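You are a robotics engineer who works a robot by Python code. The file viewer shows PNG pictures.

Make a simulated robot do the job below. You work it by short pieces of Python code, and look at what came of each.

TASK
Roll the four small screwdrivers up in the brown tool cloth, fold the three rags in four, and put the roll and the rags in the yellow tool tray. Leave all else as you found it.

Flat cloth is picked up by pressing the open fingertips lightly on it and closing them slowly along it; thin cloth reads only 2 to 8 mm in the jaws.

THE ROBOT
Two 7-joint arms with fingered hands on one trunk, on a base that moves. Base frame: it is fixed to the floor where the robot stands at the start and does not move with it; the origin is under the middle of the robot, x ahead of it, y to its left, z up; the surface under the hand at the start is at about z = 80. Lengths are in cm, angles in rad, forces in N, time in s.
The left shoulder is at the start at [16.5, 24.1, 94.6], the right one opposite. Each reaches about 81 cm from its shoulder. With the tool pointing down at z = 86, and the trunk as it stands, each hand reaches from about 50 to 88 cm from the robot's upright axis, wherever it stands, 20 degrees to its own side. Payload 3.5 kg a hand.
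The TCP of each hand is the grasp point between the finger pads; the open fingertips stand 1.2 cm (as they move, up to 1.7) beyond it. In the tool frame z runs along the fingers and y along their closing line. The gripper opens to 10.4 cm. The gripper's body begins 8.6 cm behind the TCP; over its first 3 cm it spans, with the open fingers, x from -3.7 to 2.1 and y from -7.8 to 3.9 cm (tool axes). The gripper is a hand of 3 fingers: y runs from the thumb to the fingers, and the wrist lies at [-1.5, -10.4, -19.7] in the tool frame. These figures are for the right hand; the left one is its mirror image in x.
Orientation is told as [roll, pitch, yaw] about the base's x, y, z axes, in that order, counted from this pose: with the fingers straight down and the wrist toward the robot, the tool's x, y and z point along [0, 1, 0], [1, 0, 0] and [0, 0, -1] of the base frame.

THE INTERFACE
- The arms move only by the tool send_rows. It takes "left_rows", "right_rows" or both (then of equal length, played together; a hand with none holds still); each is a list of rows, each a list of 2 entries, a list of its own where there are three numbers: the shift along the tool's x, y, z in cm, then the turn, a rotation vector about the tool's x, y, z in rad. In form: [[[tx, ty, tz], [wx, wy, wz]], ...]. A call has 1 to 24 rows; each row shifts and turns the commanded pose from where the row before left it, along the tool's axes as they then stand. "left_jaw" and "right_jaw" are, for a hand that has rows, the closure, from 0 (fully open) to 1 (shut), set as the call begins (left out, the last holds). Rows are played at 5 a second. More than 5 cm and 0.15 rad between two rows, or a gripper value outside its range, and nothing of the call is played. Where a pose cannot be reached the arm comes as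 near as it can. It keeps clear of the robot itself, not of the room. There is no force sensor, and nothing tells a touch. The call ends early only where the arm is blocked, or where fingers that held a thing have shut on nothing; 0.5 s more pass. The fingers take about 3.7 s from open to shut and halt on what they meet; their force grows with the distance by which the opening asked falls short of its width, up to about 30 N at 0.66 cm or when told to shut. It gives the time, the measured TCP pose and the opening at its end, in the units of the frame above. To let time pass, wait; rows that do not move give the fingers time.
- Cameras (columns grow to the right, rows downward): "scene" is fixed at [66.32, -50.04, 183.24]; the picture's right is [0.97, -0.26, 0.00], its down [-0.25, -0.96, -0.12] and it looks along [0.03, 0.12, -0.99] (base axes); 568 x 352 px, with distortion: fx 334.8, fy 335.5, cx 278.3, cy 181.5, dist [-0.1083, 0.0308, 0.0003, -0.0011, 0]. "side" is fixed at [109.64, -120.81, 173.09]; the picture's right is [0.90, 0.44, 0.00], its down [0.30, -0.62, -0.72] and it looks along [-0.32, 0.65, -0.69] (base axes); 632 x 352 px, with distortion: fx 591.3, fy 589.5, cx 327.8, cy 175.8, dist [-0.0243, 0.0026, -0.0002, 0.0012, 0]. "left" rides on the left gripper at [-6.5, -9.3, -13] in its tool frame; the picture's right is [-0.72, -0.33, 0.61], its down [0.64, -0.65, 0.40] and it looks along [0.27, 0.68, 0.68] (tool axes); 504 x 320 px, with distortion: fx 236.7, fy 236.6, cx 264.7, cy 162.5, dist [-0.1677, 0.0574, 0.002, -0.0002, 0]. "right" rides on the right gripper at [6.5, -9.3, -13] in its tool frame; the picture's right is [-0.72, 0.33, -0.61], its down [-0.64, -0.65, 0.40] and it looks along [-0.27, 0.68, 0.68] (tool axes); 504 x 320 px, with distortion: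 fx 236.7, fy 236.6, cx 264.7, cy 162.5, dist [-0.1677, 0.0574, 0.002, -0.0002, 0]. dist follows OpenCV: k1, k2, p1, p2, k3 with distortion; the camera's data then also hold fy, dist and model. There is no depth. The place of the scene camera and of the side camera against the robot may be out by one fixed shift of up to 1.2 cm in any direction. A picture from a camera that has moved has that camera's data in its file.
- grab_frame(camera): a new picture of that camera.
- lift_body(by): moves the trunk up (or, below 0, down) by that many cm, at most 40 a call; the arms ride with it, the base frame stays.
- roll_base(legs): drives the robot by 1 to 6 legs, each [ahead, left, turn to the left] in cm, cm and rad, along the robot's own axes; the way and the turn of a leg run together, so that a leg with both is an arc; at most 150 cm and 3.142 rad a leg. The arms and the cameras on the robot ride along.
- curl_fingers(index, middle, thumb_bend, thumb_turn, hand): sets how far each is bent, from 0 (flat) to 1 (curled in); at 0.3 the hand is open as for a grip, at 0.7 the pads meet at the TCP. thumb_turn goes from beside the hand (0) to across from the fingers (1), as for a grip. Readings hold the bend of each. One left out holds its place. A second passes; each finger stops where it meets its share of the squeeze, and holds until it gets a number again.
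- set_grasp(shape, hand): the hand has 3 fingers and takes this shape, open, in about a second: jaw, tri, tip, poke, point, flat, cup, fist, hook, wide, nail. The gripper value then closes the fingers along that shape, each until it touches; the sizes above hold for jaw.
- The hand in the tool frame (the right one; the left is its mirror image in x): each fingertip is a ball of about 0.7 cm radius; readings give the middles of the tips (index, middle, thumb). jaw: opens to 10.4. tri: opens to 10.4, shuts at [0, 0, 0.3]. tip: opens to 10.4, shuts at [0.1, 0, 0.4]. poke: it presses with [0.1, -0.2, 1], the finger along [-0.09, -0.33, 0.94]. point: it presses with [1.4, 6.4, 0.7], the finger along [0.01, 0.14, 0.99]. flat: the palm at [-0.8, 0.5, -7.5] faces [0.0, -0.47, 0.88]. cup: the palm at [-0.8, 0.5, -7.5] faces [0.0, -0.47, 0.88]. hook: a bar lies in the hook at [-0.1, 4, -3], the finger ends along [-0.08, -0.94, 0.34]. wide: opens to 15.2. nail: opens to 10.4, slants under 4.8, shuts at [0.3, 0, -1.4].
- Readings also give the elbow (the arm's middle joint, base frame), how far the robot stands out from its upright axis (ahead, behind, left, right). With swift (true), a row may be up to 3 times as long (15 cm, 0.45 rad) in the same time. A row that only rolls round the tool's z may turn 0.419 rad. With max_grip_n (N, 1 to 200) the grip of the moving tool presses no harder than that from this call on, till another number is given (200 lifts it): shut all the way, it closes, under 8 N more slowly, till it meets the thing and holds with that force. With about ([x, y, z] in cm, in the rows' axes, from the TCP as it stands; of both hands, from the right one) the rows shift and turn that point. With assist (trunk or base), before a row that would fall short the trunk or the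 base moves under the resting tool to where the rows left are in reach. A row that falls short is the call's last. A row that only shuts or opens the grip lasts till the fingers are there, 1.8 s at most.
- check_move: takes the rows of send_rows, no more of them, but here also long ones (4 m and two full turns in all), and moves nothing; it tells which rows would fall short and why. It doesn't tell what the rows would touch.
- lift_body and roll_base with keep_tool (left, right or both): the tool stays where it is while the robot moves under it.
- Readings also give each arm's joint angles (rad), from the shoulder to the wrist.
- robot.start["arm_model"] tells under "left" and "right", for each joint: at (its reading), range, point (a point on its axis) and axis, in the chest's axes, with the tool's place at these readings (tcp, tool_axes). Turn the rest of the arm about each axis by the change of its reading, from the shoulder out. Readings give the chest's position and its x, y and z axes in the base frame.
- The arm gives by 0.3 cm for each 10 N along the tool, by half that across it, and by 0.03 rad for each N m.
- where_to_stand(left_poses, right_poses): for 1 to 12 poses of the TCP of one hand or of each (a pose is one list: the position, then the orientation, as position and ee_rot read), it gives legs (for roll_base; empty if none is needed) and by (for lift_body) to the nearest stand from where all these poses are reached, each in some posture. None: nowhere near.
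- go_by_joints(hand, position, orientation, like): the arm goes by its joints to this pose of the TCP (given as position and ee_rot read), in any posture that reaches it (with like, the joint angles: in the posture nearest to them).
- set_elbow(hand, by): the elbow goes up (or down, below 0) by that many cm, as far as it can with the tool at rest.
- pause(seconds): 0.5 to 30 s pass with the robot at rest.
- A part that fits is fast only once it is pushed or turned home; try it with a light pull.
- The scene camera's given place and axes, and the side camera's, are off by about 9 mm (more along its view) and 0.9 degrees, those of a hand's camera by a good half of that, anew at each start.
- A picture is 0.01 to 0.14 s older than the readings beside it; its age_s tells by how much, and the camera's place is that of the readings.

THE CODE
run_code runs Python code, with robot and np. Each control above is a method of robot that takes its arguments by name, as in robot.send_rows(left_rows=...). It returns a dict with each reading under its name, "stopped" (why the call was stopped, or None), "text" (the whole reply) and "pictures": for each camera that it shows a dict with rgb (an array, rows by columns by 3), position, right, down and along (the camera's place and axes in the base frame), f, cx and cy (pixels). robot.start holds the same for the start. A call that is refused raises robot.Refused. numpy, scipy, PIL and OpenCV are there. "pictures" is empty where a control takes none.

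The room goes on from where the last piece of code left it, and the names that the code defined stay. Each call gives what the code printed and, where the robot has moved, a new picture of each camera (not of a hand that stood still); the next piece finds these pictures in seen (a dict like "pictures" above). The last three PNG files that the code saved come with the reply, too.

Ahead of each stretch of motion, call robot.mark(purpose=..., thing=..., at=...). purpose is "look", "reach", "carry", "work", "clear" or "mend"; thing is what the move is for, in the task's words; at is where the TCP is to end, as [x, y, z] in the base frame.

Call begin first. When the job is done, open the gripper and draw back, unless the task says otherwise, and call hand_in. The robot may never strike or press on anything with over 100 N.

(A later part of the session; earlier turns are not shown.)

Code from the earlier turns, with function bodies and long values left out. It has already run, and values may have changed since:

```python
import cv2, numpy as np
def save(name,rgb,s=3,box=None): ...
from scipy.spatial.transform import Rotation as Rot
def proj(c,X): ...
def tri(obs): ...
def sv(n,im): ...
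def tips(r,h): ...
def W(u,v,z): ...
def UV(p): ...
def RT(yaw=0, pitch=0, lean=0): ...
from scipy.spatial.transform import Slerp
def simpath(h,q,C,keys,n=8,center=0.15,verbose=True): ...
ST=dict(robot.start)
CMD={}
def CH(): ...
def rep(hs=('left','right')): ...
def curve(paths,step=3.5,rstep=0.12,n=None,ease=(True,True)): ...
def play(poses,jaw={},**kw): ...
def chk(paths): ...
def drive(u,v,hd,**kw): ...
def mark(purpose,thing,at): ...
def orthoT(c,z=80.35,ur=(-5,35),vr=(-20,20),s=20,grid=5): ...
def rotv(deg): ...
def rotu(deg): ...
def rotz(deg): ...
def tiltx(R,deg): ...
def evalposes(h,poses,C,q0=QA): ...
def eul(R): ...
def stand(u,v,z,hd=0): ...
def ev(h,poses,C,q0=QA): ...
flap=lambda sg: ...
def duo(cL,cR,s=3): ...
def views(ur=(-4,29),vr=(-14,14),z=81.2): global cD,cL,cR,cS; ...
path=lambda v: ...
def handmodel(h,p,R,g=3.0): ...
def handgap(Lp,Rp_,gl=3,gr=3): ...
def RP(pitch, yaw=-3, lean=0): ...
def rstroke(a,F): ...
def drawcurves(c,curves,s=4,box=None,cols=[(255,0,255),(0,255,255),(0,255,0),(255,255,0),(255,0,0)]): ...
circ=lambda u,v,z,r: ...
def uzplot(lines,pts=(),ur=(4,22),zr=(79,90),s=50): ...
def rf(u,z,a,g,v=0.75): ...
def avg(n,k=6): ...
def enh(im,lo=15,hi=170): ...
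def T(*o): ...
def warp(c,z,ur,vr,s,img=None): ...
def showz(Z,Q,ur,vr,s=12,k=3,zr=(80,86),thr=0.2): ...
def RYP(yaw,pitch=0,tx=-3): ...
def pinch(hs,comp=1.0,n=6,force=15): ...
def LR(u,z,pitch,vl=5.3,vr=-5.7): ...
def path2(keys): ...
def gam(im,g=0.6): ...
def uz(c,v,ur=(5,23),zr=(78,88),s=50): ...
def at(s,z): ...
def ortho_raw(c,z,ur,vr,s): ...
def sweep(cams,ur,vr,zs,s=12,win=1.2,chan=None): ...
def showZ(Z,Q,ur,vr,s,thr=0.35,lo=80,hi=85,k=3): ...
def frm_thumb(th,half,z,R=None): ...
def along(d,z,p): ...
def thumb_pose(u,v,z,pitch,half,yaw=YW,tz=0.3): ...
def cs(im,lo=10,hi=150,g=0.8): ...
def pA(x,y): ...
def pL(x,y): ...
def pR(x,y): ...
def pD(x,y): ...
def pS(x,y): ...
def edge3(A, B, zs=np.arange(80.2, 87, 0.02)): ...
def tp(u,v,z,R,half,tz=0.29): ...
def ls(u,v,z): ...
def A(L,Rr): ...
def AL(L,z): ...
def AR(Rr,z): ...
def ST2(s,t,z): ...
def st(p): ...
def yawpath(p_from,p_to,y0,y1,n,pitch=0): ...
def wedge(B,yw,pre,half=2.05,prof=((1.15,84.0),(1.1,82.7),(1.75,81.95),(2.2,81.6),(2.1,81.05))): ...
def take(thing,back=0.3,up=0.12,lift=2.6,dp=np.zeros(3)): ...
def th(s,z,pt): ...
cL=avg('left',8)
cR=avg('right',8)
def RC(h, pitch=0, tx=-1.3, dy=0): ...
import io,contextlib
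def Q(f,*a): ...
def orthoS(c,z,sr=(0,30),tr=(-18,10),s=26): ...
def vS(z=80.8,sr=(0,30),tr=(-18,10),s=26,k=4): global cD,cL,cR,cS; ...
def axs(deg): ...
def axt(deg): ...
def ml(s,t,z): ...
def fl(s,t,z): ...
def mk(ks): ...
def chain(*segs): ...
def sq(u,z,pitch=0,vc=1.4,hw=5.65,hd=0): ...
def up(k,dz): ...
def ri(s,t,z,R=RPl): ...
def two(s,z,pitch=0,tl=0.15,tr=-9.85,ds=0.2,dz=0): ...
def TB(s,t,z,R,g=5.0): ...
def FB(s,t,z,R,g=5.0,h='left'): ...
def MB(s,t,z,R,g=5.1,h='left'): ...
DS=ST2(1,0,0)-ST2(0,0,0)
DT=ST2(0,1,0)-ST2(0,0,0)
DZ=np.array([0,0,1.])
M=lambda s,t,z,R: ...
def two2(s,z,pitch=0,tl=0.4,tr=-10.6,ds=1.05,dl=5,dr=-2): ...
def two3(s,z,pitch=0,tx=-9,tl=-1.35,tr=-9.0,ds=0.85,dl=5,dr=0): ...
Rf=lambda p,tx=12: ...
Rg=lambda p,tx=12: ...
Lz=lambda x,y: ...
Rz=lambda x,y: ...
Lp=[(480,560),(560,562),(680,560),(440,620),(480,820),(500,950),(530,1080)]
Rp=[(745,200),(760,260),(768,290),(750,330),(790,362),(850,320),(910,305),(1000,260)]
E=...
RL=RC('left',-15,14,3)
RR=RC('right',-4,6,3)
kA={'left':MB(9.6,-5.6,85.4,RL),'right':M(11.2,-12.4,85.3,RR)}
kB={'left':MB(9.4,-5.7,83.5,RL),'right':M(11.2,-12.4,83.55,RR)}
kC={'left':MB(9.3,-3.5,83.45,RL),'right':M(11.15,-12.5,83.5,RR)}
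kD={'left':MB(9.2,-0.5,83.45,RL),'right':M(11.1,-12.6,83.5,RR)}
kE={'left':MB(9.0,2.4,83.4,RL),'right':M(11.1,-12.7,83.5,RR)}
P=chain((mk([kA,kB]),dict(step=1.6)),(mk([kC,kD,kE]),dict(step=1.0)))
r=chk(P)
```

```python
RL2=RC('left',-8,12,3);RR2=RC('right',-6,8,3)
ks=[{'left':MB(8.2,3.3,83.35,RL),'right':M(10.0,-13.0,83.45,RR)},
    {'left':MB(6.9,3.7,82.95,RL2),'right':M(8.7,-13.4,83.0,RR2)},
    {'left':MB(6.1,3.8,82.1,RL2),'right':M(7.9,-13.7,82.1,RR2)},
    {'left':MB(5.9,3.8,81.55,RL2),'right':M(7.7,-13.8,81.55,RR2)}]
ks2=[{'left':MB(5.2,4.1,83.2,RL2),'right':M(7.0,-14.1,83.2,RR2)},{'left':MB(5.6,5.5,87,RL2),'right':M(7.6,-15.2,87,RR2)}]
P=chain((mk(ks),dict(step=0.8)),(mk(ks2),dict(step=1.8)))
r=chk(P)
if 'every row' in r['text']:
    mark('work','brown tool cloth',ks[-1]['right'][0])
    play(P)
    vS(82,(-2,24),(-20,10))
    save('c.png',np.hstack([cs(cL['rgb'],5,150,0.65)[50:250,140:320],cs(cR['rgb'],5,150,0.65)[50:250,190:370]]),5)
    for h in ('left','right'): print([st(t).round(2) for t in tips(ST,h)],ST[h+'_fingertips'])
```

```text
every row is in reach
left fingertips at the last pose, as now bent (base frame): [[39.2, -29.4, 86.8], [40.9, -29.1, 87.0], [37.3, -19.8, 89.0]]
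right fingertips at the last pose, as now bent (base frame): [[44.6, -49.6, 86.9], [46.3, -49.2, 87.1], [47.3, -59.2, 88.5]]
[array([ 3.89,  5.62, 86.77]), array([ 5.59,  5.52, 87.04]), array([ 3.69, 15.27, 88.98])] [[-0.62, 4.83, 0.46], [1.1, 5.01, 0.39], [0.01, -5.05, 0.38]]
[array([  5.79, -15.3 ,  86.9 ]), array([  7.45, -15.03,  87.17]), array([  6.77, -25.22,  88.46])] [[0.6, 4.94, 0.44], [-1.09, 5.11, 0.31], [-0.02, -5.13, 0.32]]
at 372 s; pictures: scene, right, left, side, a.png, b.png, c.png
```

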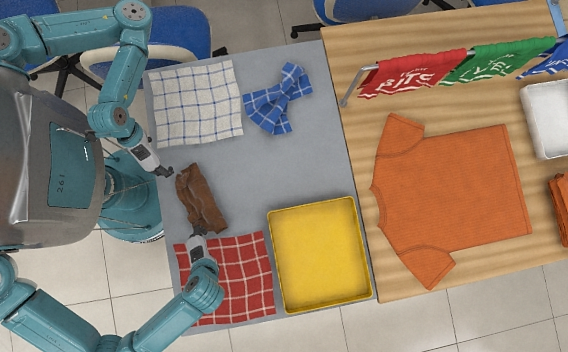

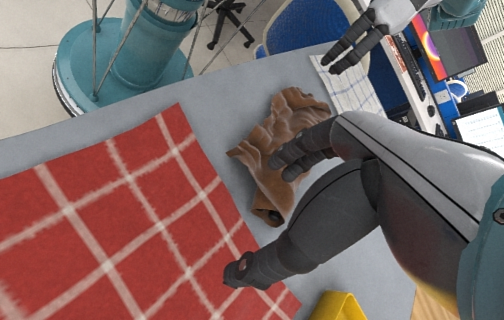

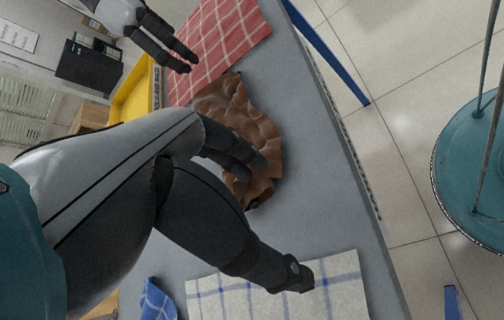

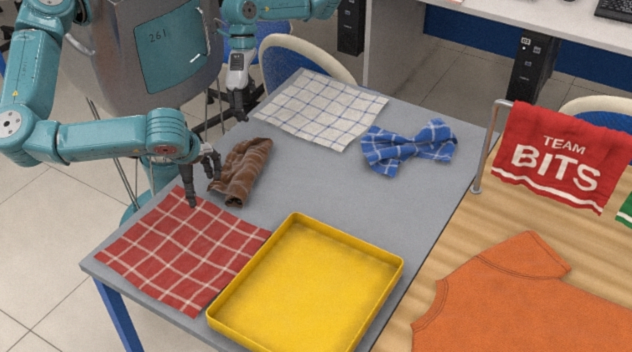

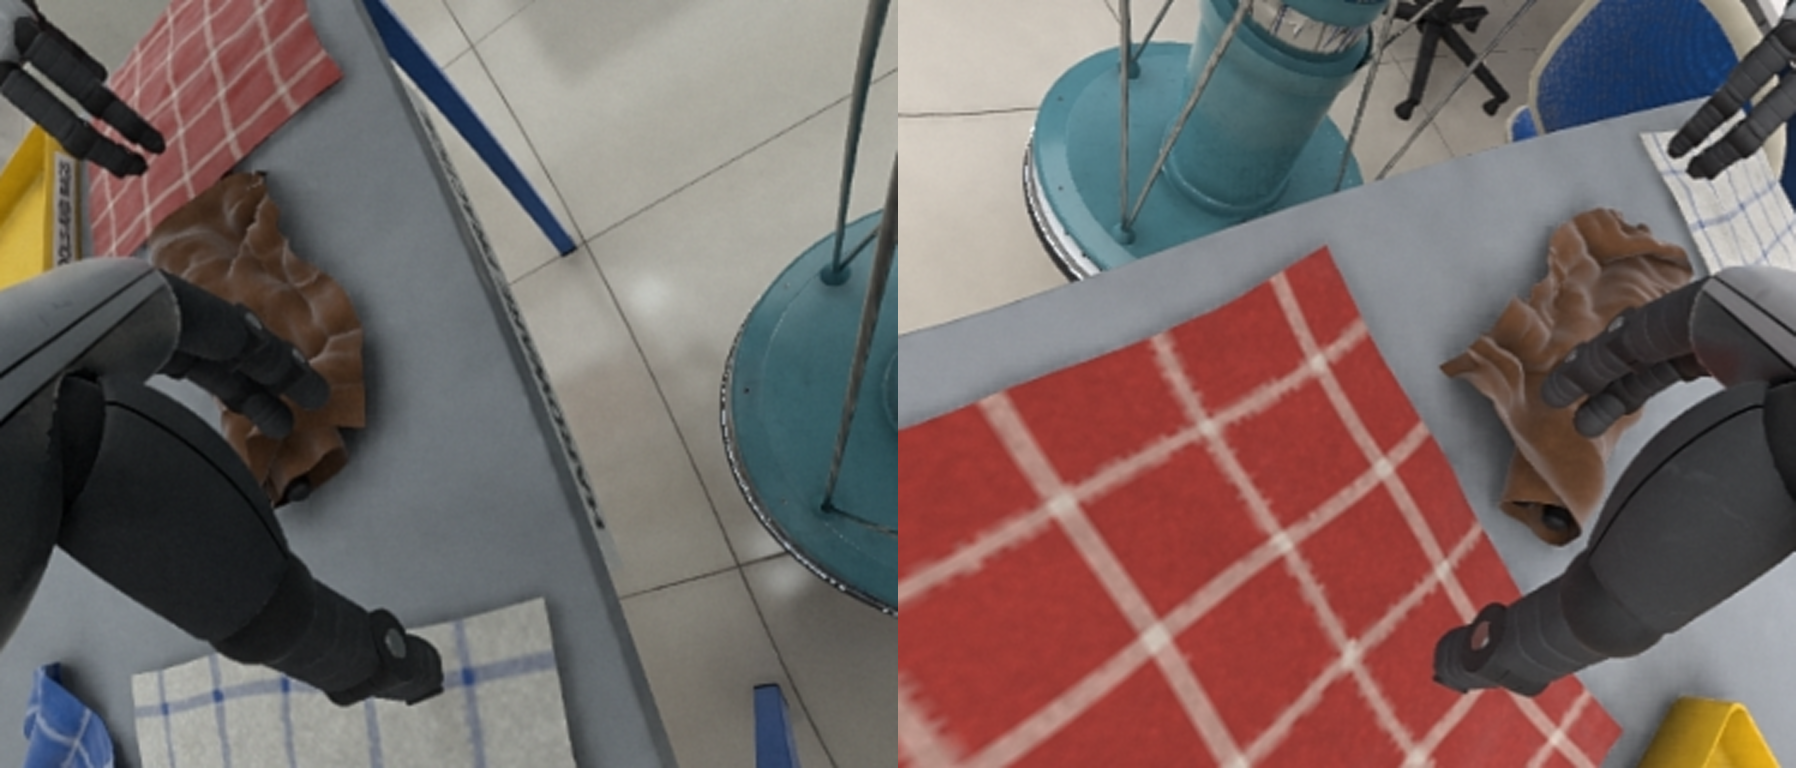

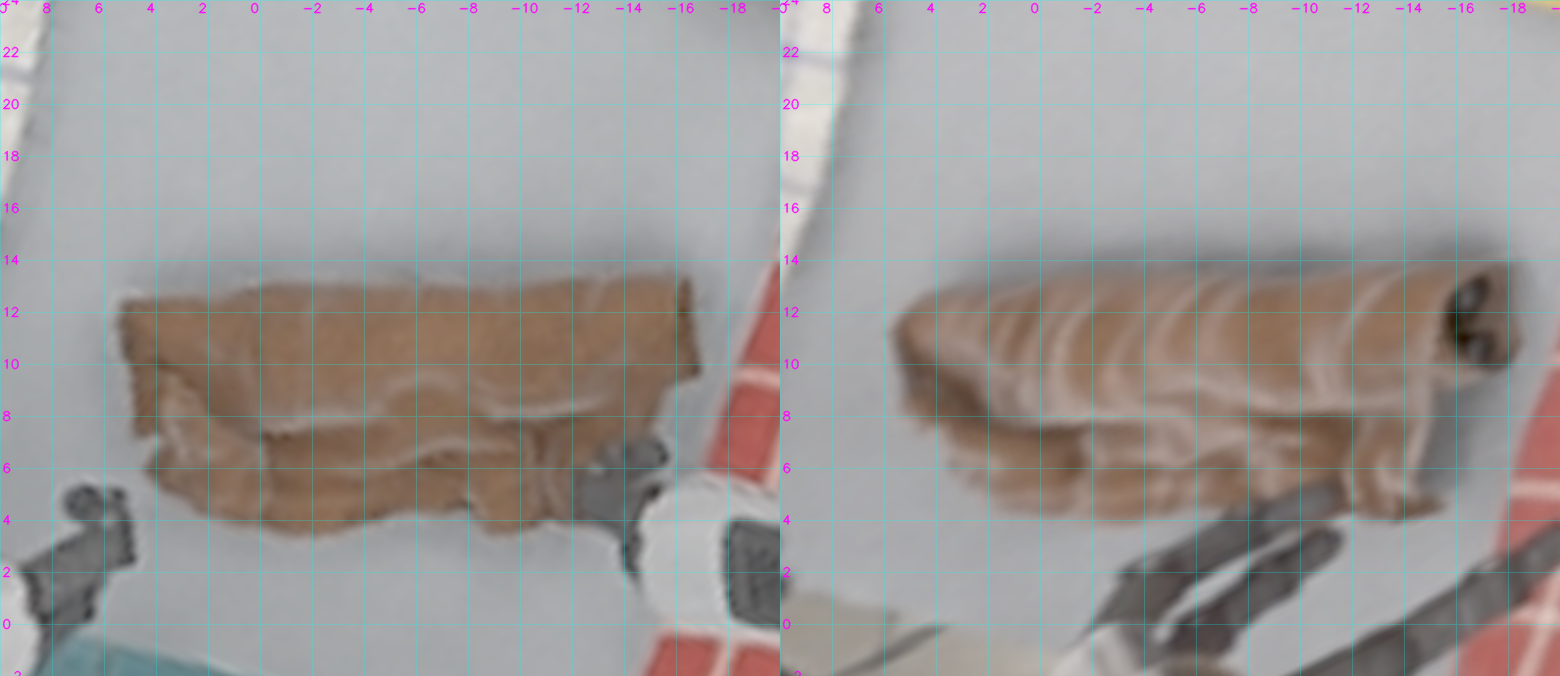

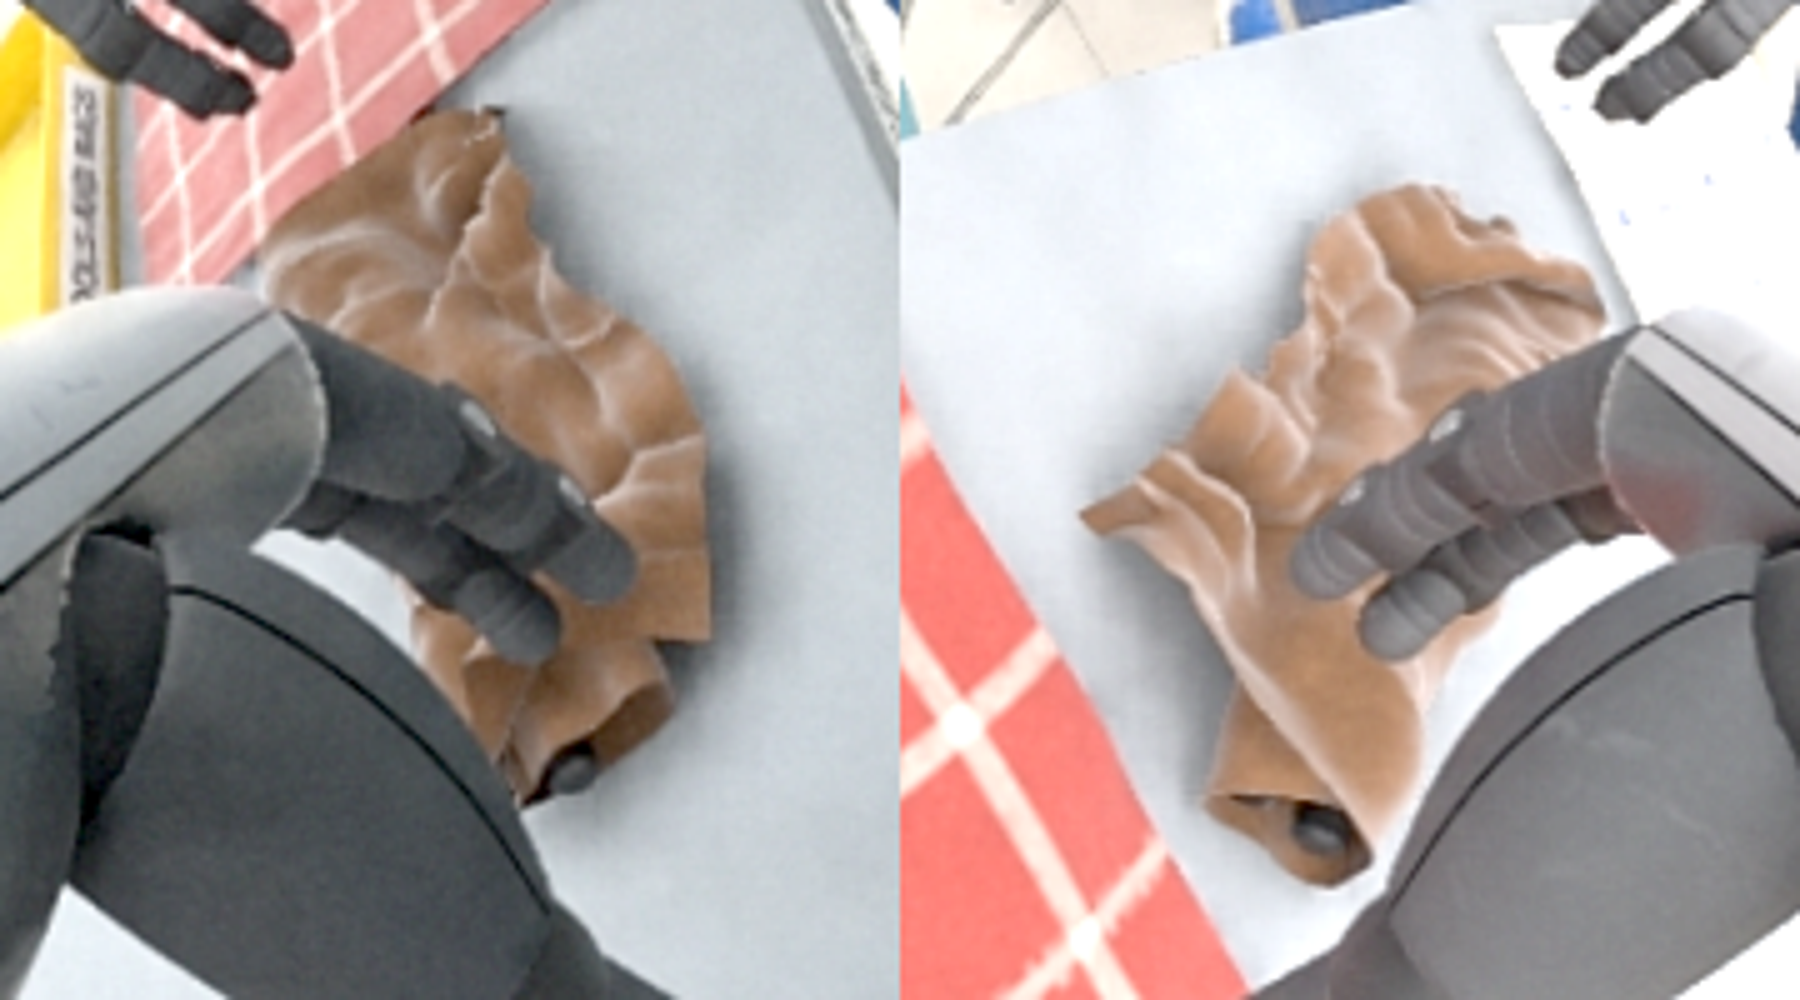

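```python
def RR0(h,pitch=0,lean=10,dy=8,hd=18,tx=-1.3):
    sg=1 if h=='left' else -1
    return rotz(hd)@rotv(pitch)@tiltx(RT(-sg*dy,0,-sg*lean),tx)
for h in ('left','right'):
    R=RR0(h);print(h,'wrist offset uv',(UV(W(0,0,0)+R@np.array([1.5 if h=='left' else -1.5,-10.4,-19.7]))).round(1))
def rollg(ds=0,z=81.4,pitch=0,lean=10,dy=8): return {'left':(ST2(9.9+ds,0.6,z),RR0('left',pitch,lean,dy)),'right':(ST2(10.8+ds,-11.9,z),RR0('right',pitch,lean,dy))}
for lean,dy in ((0,10),(8,8),(12,8),(15,5),(8,12)):
    k=rollg(lean=lean,dy=dy);print(lean,dy,handgap(k['left'],k['right'],3,3))
for nm,Cx in (('now',CH()),('back8',stand(-40,10.8,117,-7)),('back8 z110',stand(-40,10.8,110,-7)),('back10 hd0',stand(-42,8,110,0))):
    print(nm)
    for h in ('left','right'):
        q=np.array(ST[h+'_joint angles'])
        simpath(h,q,Cx,[('up',)+rollg(0,88)[h],('grip',)+rollg()[h],('tilt',)+rollg(2.5,85,-20)[h]])
```

```text
left wrist offset uv [-12.    2.8  18.6]
right wrist offset uv [-8.1 -9.3 18.6]
0 10 (-2.1, 13, 13)
8 8 (0.8, 13, 13)
12 8 (2.7, 13, 13)
15 5 (3.1, 13, 13)
8 12 (2.3, 13, 13)
now
   left up err 0.00 mg 0.16 [ 1.51  0.15 -1.75  2.04  0.64 -1.78  2.23] elbow [  7.51  31.8  109.84]
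   left grip err 0.00 mg 0.25 [ 1.3   0.16 -1.77  1.93  0.41 -1.73  2.16] elbow [  5.35  32.5  103.64]
   left tilt err 0.00 mg 0.06 [ 0.87  0.12 -1.47  1.94 -0.34 -1.92  1.61] elbow [-1.88 32.1  94.14]
   right up err 0.00 mg 0.45 [ 1.03  0.91 -1.08  2.06  0.98 -0.99  0.55] elbow [-13.9  -38.16 104.65]
   right grip err 0.00 mg 0.46 [ 0.9   0.87 -1.11  1.95  0.87 -0.86  0.51] elbow [-14.9  -37.16 101.92]
   right tilt err 0.00 mg 0.47 [ 0.7   0.91 -0.96  2.04  0.57 -0.58  0.58] elbow [-18.47 -37.76 100.32]
back8
   left up err 0.00 mg 0.19 [ 1.43  0.21 -1.6   1.83  0.56 -1.65  1.95] elbow [ -0.62  33.8  107.88]
   left grip err 0.00 mg 0.38 [ 1.26  0.2  -1.61  1.72  0.39 -1.57  1.92] elbow [ -2.57  33.74 103.02]
   left tilt err 0.00 mg 0.28 [ 1.01  0.15 -1.42  1.75 -0.18 -1.73  1.64] elbow [-6.46 32.7  97.17]
   right up err 0.00 mg 0.62 [ 1.15  0.74 -1.11  1.72  1.11 -0.97  0.36] elbow [-16.93 -34.75 104.75]
   right grip err 0.00 mg 0.81 [ 1.03  0.69 -1.12  1.61  1.04 -0.85  0.29] elbow [-17.79 -33.55 101.78]
   right tilt err 0.00 mg 0.79 [ 0.87  0.74 -0.98  1.72  0.82 -0.56  0.31] elbow [-20.99 -34.53  99.78]
back8 z110
   left up err 0.00 mg 0.16 [ 1.86  0.2  -1.71  1.98  0.89 -1.66  2.16] elbow [  3.69  32.88 110.64]
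   left grip err 0.00 mg 0.39 [ 1.7   0.19 -1.79  1.94  0.71 -1.62  2.18] elbow [  3.47  32.63 105.71]
   left tilt err 0.00 mg 0.16 [ 1.74  0.1  -1.88  1.97  0.48 -1.85  2.2 ] elbow [  3.4   30.11 106.62]
   right up err 0.00 mg 0.60 [ 1.37  0.82 -1.1   1.91  1.18 -1.1   0.5 ] elbow [-14.28 -37.12 101.18]
   right grip err 0.00 mg 0.60 [ 1.26  0.82 -1.17  1.87  1.07 -0.96  0.48] elbow [-15.25 -36.83  98.71]
   right tilt err 0.00 mg 0.53 [ 1.1   0.88 -1.04  1.98  0.8  -0.69  0.54] elbow [-18.27 -37.91  96.79]
back10 hd0
   left up err 0.00 mg 0.18 [ 1.8   0.15 -1.65  1.87  0.83 -1.59  1.98] elbow [ -1.19  33.77 108.82]
   left grip err 0.00 mg 0.44 [ 1.64  0.14 -1.72  1.83  0.66 -1.54  2.  ] elbow [ -1.66  33.58 104.11]
   left tilt err 0.00 mg 0.24 [ 1.6   0.1  -1.74  1.88  0.31 -1.76  1.95] elbow [ -1.89  32.24 102.8 ]
   right up err 0.00 mg 0.55 [ 1.33  0.92 -1.06  1.96  1.14 -1.1   0.58] elbow [-12.84 -38.56 101.42]
   right grip err 0.00 mg 0.55 [ 1.22  0.92 -1.14  1.92  1.03 -0.95  0.58] elbow [-13.76 -38.37  99.18]
   right tilt err 0.00 mg 0.48 [ 1.05  0.97 -1.01  2.03  0.7  -0.7   0.69] elbow [-16.62 -39.65  97.63]
at 372 s; pictures: none, as the robot has not moved
```

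```python
print([k for k in ST if 'stand' in k or 'out' in k], [ST[k] for k in ST if 'stand' in k or 'out' in k])
cS=avg('scene',4);cD=avg('side',4)
sv('a.png',np.hstack([orthoT(cS,5,(-80,60),(-60,110),5),orthoT(cS,48,(-80,60),(-60,110),5)]))
save('b.png',cS['rgb'],4,(0,0,330,200))
```

```text
['stands out', "left joints allow a turn about the tool's z of", "right joints allow a turn about the tool's z of"] [[55.0, 24.0, 43.0, 53.0], [3.84, 0.0], [2.618, -2.269]]
at 372 s; pictures: a.png, b.png
```

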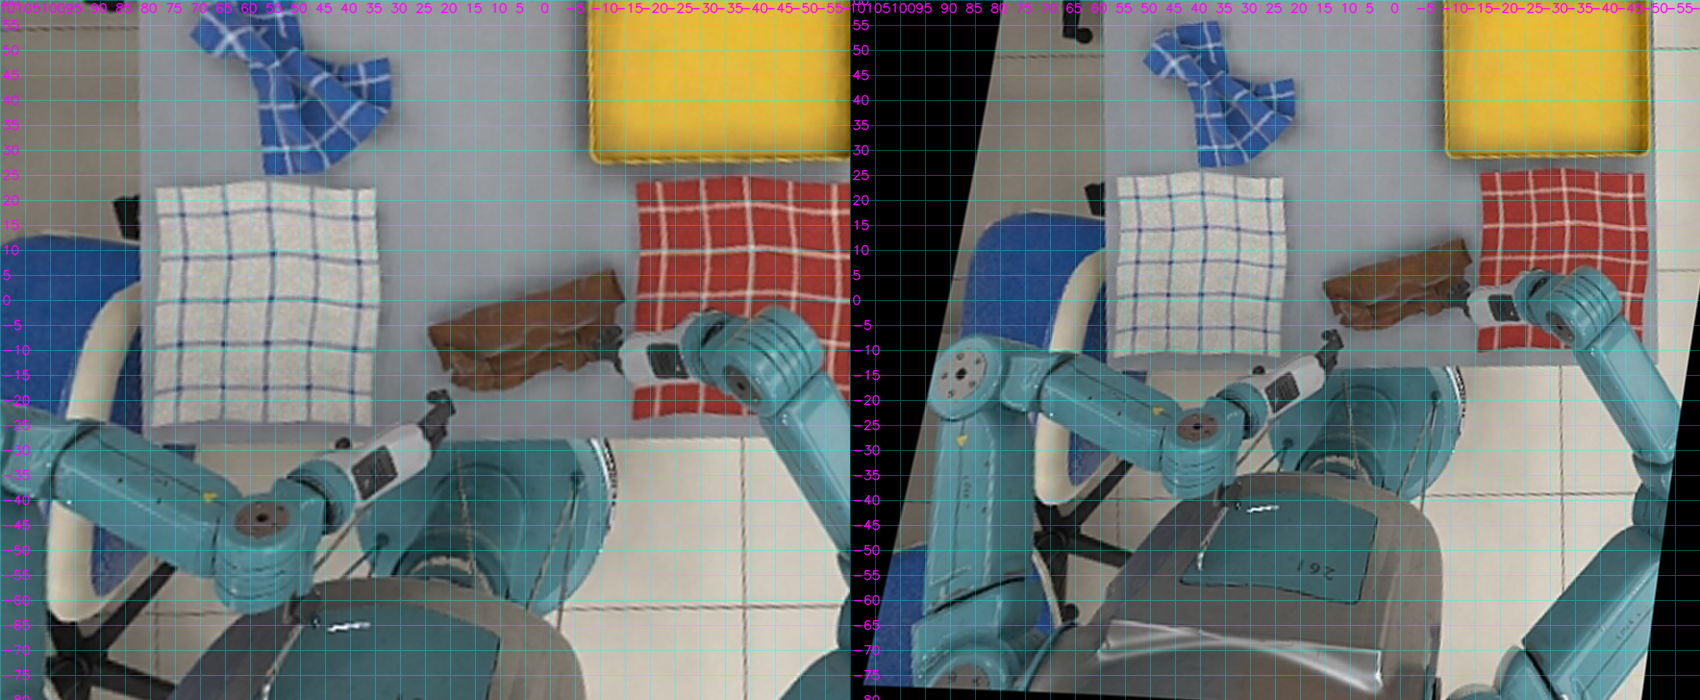

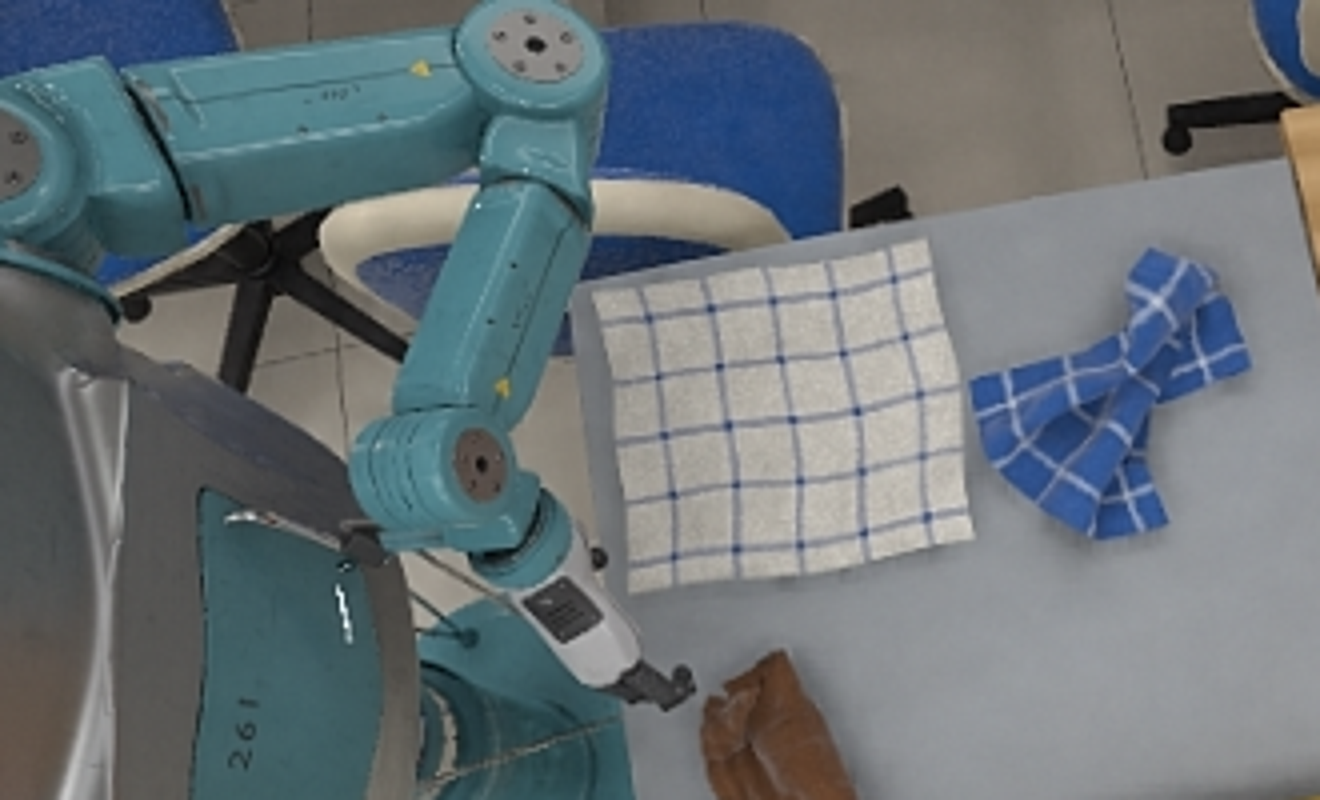

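```python
Cx=stand(-41,12,117,0)
def RY0(h,pitch=0,lean=0,dy=0,tx=-1.3): return RR0(h,pitch,lean,dy,0,tx)
for h,v in (('left',36.6),('right',17.9)):
    q=np.array(ST[h+'_joint angles'])
    simpath(h,q,Cx,[('up',)+rollg(0,88,0,12)[h],('grip',)+rollg(lean=12)[h],('tilt',)+rollg(2.5,85,-20,12)[h],('w up',W(12.7,v,88),RY0(h)),('w',W(12.7,v,81),RY0(h)),('w lift',W(20,v,96),RY0(h)),('w lay',W(8,v,82.3),RY0(h,-35))])
```

```text
left up err 0.00 mg 0.21 [ 1.38  0.04 -1.55  1.64  0.51 -1.56  1.83] elbow [ -4.99  34.43 106.52]
   left grip err 0.00 mg 0.43 [ 1.19  0.03 -1.54  1.53  0.32 -1.47  1.78] elbow [ -7.37  34.09 101.46]
   left tilt err 0.00 mg 0.39 [ 1.   -0.01 -1.41  1.57 -0.21 -1.57  1.59] elbow [-10.66  32.93  97.02]
   left w up err 0.00 mg 0.43 [ 1.09  0.94 -1.1   1.99  0.67 -1.27  1.  ] elbow [-16.78  58.98 106.06]
   left w err 0.00 mg 0.54 [ 1.    0.91 -1.19  1.88  0.53 -1.11  1.06] elbow [-17.34  58.24 103.85]
   left w lift err 0.00 mg 0.64 [ 1.43  0.82 -1.2   1.7   0.9  -1.29  0.85] elbow [-11.68  56.37 111.24]
   left w lay err 0.00 mg 0.33 [ 0.54  1.04 -1.18  2.15 -0.64 -1.05  1.69] elbow [-25.93  60.77 100.88]
   right up err 0.00 mg 0.62 [ 1.07  0.95 -1.03  1.78  1.19 -0.9   0.35] elbow [-17.03 -35.06 105.86]
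   right grip err 0.00 mg 0.74 [ 0.94  0.89 -1.04  1.68  1.12 -0.78  0.28] elbow [-17.62 -33.91 102.97]
   right tilt err 0.00 mg 0.74 [ 0.78  0.94 -0.91  1.78  0.91 -0.46  0.32] elbow [-20.59 -35.03 101.74]
   right w up err 0.00 mg 0.39 [ 1.21  0.02 -1.26  1.51  0.37 -1.61  1.25] elbow [ -6.79  -9.79 102.55]
   right w err 0.00 mg 0.43 [ 1.27  0.03 -1.54  1.4   0.46 -1.39  1.45] elbow [ -6.26 -10.24 103.53]
   right w lift err 0.00 mg 0.38 [ 1.65 -0.02 -1.51  1.19  0.85 -1.38  1.26] elbow [ -3.44  -8.62 114.79]
   right w lay err 0.00 mg 0.38 [ 0.85  0.08 -1.56  1.67 -0.58 -1.58  1.55] elbow [-13.9  -11.5   93.58]
at 372 s; pictures: none, as the robot has not moved
```

```python
print(UV(np.array(ST['left_elbow'])))
mark('reach','the roll',rollg(0,86.5,0,12)['right'][0])
r=drive(-41,12,0);print(r['stopped'],ST['robot x, y, heading'])
k=rollg(0,86.2,0,12)
km={h:((CMD[h][0]+k[h][0])/2+DZ*1.5+DT*(1.5 if h=='left' else -1.5),Slerp([0,1],Rot.from_matrix([CMD[h][1],k[h][1]]))(0.55).as_matrix()) for h in k}
P=curve(mk([km,k]),step=3.0,rstep=0.14)
print(len(P['left']),[handgap(a,b,4,4)[0] for a,b in zip(P['left'],P['right'])])
r=chk(P)
if 'every row' in r['text'] and min(handgap(a,b,4,4)[0] for a,b in zip(P['left'],P['right']))>1:
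    play(P,{'left':0.36,'right':0.36})
    rep()
    vS(81.3,(-2,24),(-20,10))
```

```text
[  3.53  42.9  103.2 ]
None [-3.53, -19.63, -0.088]
14 [17.2, 16.9, 16.4, 15.8, 15.3, 14.9, 14.4, 14.0, 13.3, 12.2, 9.7, 6.1, 3.7, 2.7]
every row is in reach
left fingertips at the last pose, as now bent (base frame): [[50.9, -33.4, 86.2], [50.8, -31.7, 85.8], [40.9, -33.7, 85.6]]
right fingertips at the last pose, as now bent (base frame): [[53.4, -43.0, 86.2], [54.0, -44.6, 85.9], [44.2, -47.1, 85.7]]
t 377.2 stopped: None base [-3.57, -19.63, -0.088] chest [2.13, -20.36, 117.06]
  left uvz [ 9.31  3.19 86.2 ] err [-0.09  0.05  0.  ] rot err 0.001 w 6.84 elbow [29.6, -1.8, 98.1] q [ 1.03 -0.02 -1.23  1.62  0.15 -1.64  1.51]
     tips [[13.43, 3.27, 86.16], [13.06, 4.83, 85.77], [5.31, 2.36, 85.68]] tool [[-0.6, 4.06, 0.38], [1.05, 3.96, 0.42], [-0.03, -4.1, 0.32]] bend [0.44, 0.45, 0.43, 0.99]
  right uvz [13.49 -8.69 86.23] err [-0.02  0.01  0.03] rot err 0.005 w 6.61 elbow [15.7, -68.2, 103.8] q [ 0.96  0.91 -0.93  1.76  1.14 -0.92  0.31]
     tips [[16.78, -6.43, 86.25], [17.49, -7.97, 85.85], [9.8, -10.31, 85.71]] tool [[0.59, 3.93, 0.31], [-1.15, 3.9, 0.35], [0.05, -4.05, 0.33]] bend [0.44, 0.45, 0.45, 0.99]
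at 377 s; pictures: scene, right, left, side, a.png, b.png, c.png
```

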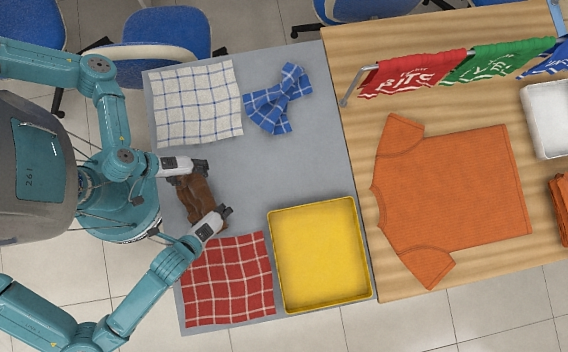

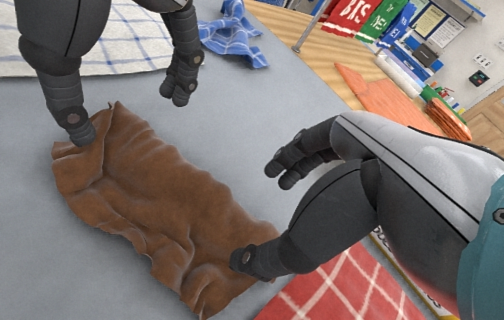

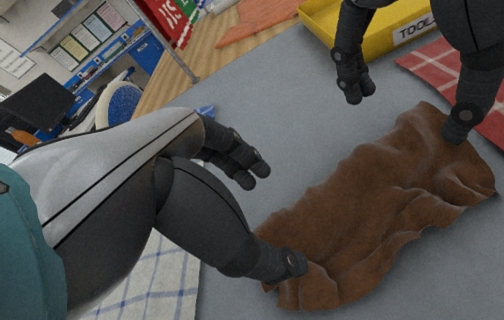

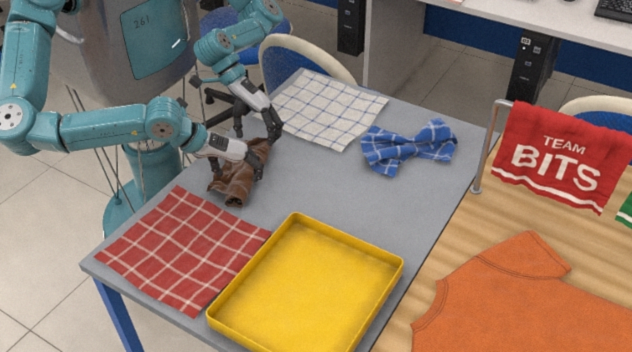

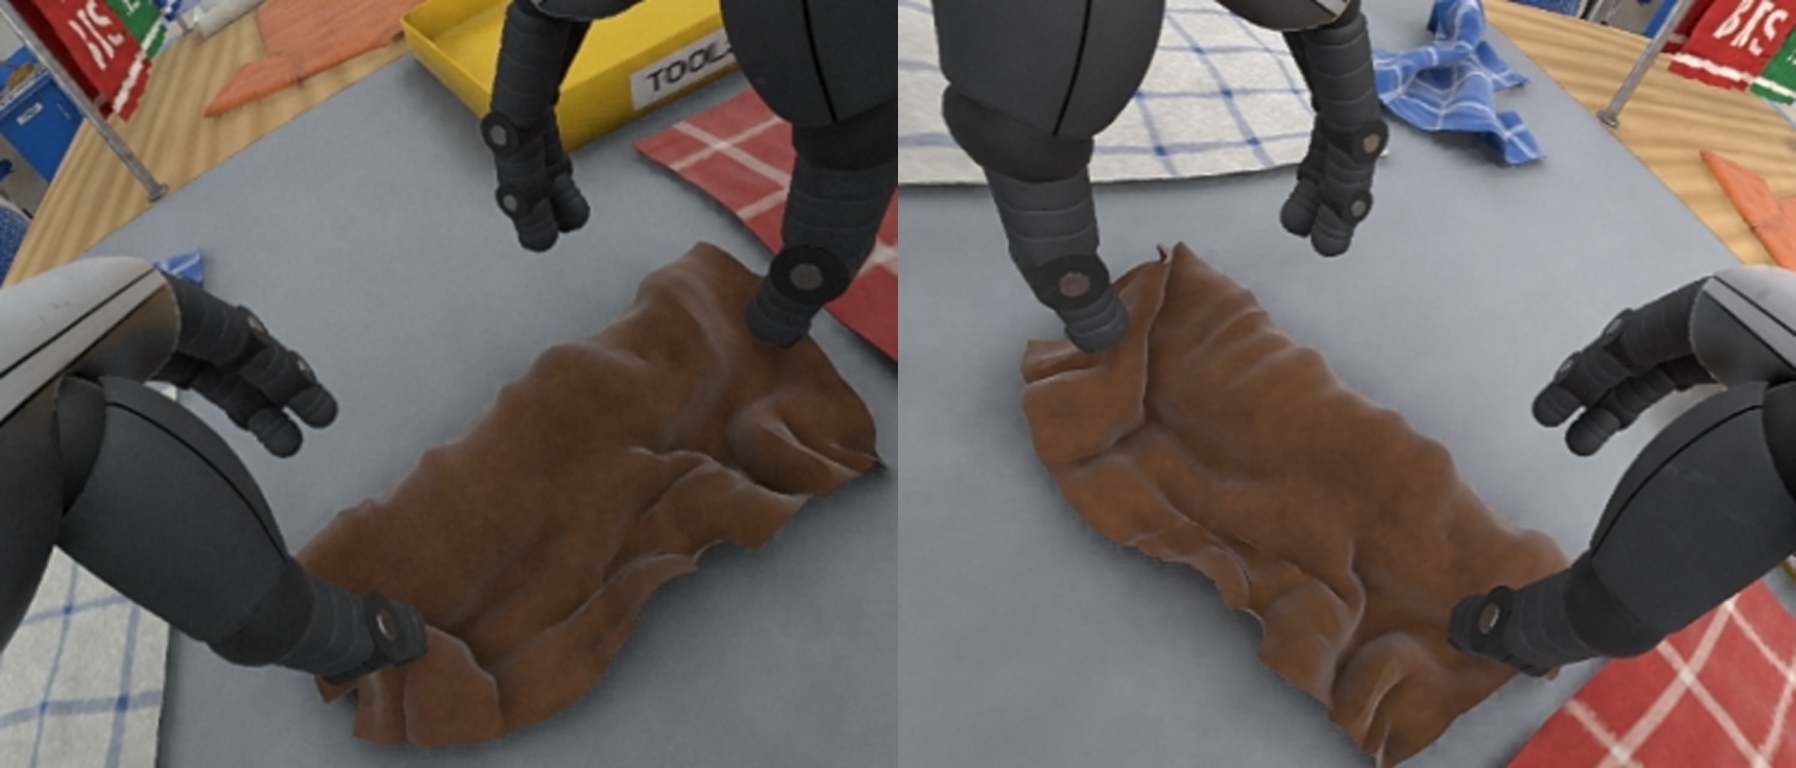

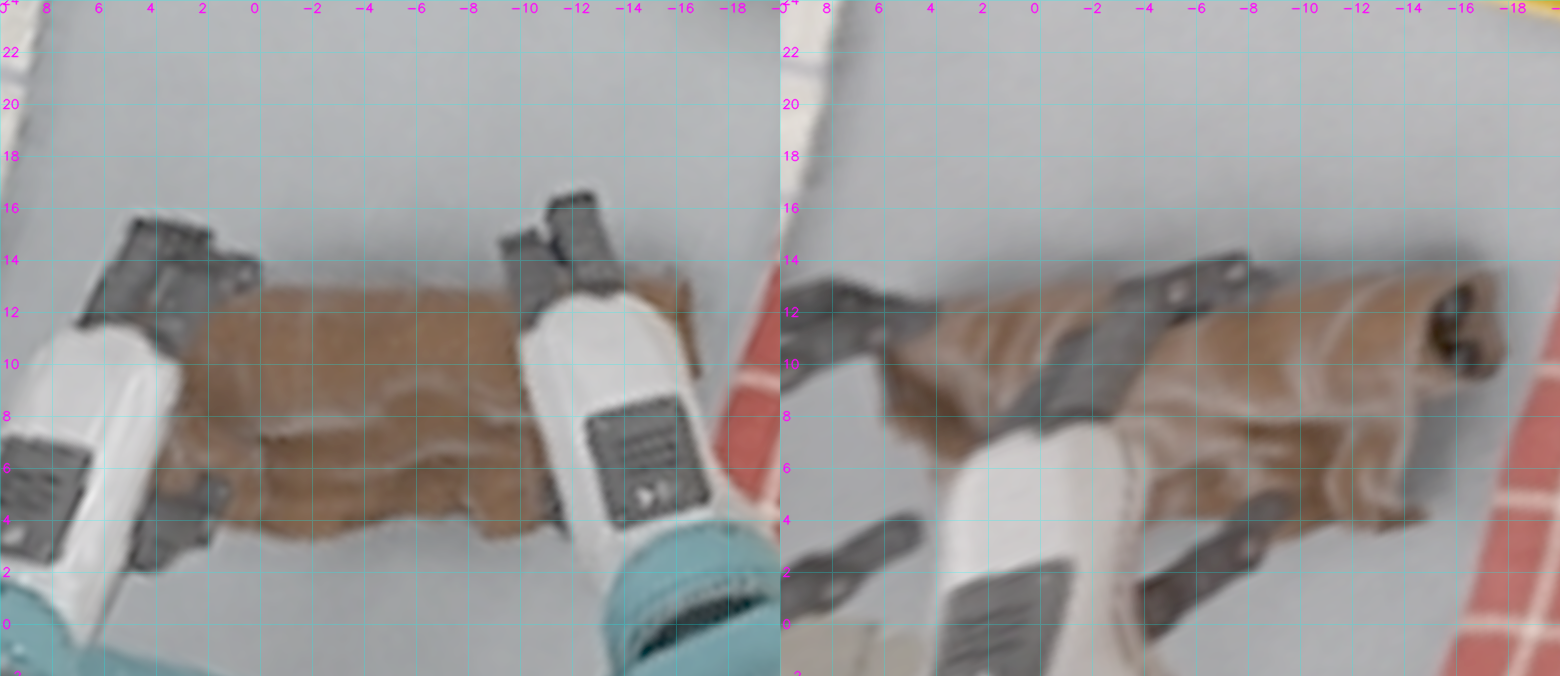

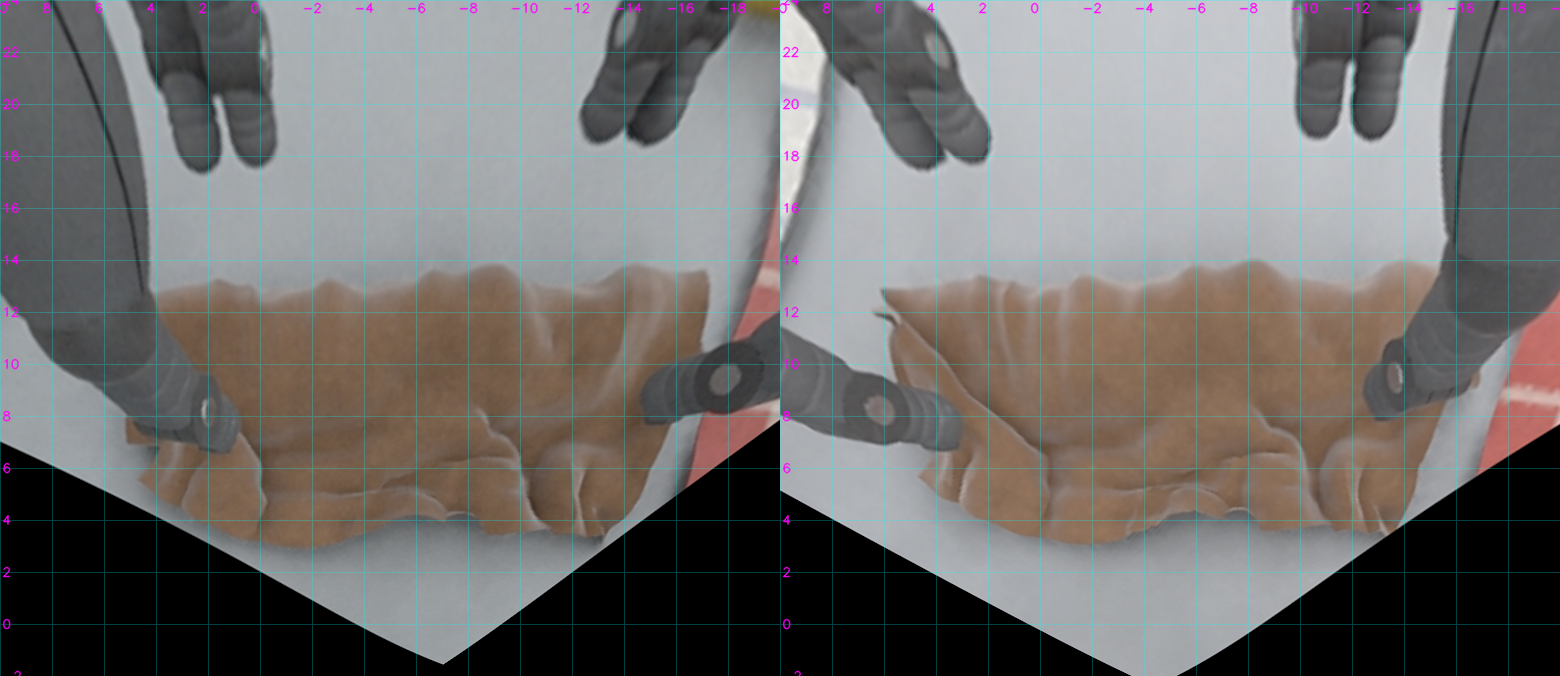

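```python
def ortho_rawS(c,z,sr,tr,s):
    Wd=int((tr[1]-tr[0])*s);H=int((sr[1]-sr[0])*s)
    Tt,Ss=np.meshgrid(tr[1]-(np.arange(Wd)+.5)/s,sr[1]-(np.arange(H)+.5)/s)
    X=ST2(0,0,z)+Ss[...,None]*DS+Tt[...,None]*DT;uv=proj(c,X).astype(np.float32)
    return cv2.remap(c['rgb'].astype(np.float32),uv[...,0],uv[...,1],cv2.INTER_CUBIC)
_o=ortho_raw
cL=avg('left',10);cR=avg('right',10)
ortho_raw=ortho_rawS
Z,Qq=sweep([cL,cR],(1,16),(-18,7),np.arange(80,85,0.1),s=14,win=1.6)
ortho_raw=_o
sv('a.png',showZ(Z,Qq,(1,16),(-18,7),14,thr=0.4,k=4))
```

```text
at 377 s; pictures: a.png
```

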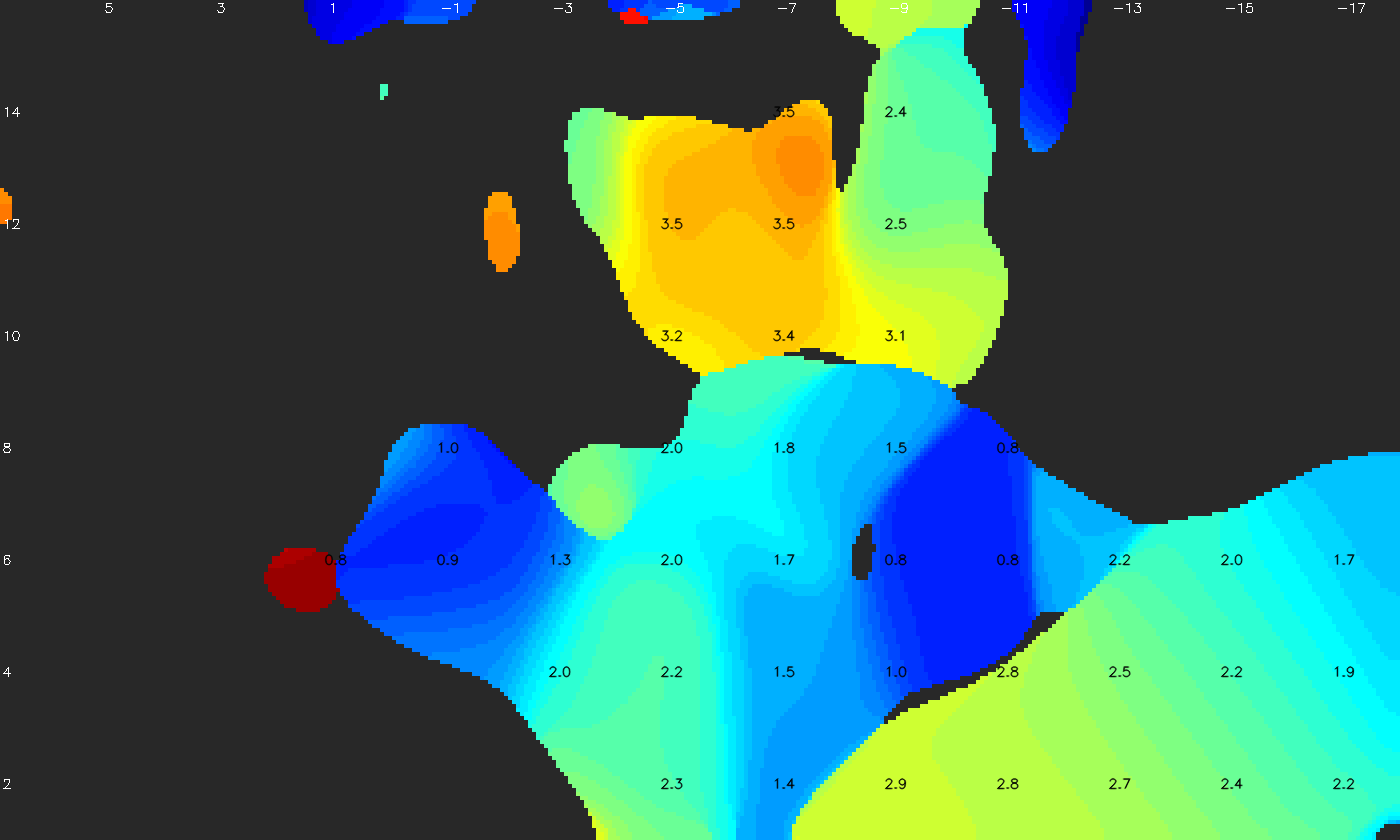

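```python
def rollg(ds=0,z=81.55,pitch=0,lean=12,dy=8,sl=10.55,sr=11.55,tx=1.0):
    return {'left':(ST2(sl+ds,-0.1,z),RR0('left',pitch,lean,dy,18,tx)),'right':(ST2(sr+ds,-11.7,z),RR0('right',pitch,lean,dy+1,18,tx))}
k=rollg()
print(handgap(k['left'],k['right'],4,4))
for h in k: print([st(k[h][0]+k[h][1]@np.array(t)).round(2) for t in ST[h+'_fingertips']])
P=curve(mk([rollg(-0.25,84),rollg(-0.1,82.4),k]),step=1.2)
r=chk(P)
if 'every row' in r['text']:
    mark('reach','the roll',k['right'][0])
    play(P)
    for h in k: print([st(t).round(2) for t in tips(ST,h)],ST[h+'_fingertips'])
    pinch(('left','right'),-0.5,5,8)
    for h in k: print(ST[h+'_grip_width'],[st(t).round(2) for t in tips(ST,h)],ST[h+'_fingertips'])
    vS(81.3,(-2,24),(-20,10))
    save('c.png',cs(cD['rgb'],20,190,0.8),11,(170,115,300,220))
```

```text
(2.0, 13, 13)
[array([14.54, -1.12, 81.35]), array([14.58,  0.49, 80.97]), array([ 6.46,  0.16, 81.19])]
[array([ 15.26, -10.25,  81.43]), array([ 15.59, -11.92,  81.03]), array([  7.57, -12.43,  81.17])]
every row is in reach
left fingertips at the last pose, as now bent (base frame): [[50.7, -34.1, 81.3], [50.6, -32.5, 81.0], [42.6, -34.2, 81.2]]
right fingertips at the last pose, as now bent (base frame): [[53.1, -43.0, 81.4], [53.7, -44.5, 81.0], [45.8, -46.5, 81.2]]
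[array([14.49, -1.04, 81.33]), array([14.54,  0.57, 80.95]), array([ 6.41,  0.25, 81.16])] [[-0.6, 4.06, 0.38], [1.05, 3.96, 0.42], [-0.03, -4.1, 0.32]]
[array([ 15.22, -10.25,  81.44]), array([ 15.55, -11.91,  81.04]), array([  7.53, -12.43,  81.18])] [[0.59, 3.93, 0.31], [-1.15, 3.9, 0.35], [0.05, -4.05, 0.33]]
3.57 [array([12.24, -0.86, 81.23]), array([12.21,  0.81, 80.98]), array([ 6.91,  0.22, 81.12])] [[-0.6, 2.29, 0.48], [1.08, 2.11, 0.37], [0.0, -3.11, 0.38]]
3.42 [array([ 13.1 , -10.73,  81.35]), array([ 13.37, -12.33,  80.92]), array([  8.26, -12.34,  81.24])] [[0.55, 2.25, 0.37], [-1.12, 2.18, 0.45], [0.0, -2.82, 0.28]]
at 381 s; pictures: scene, right, left, side, a.png, b.png, c.png
```

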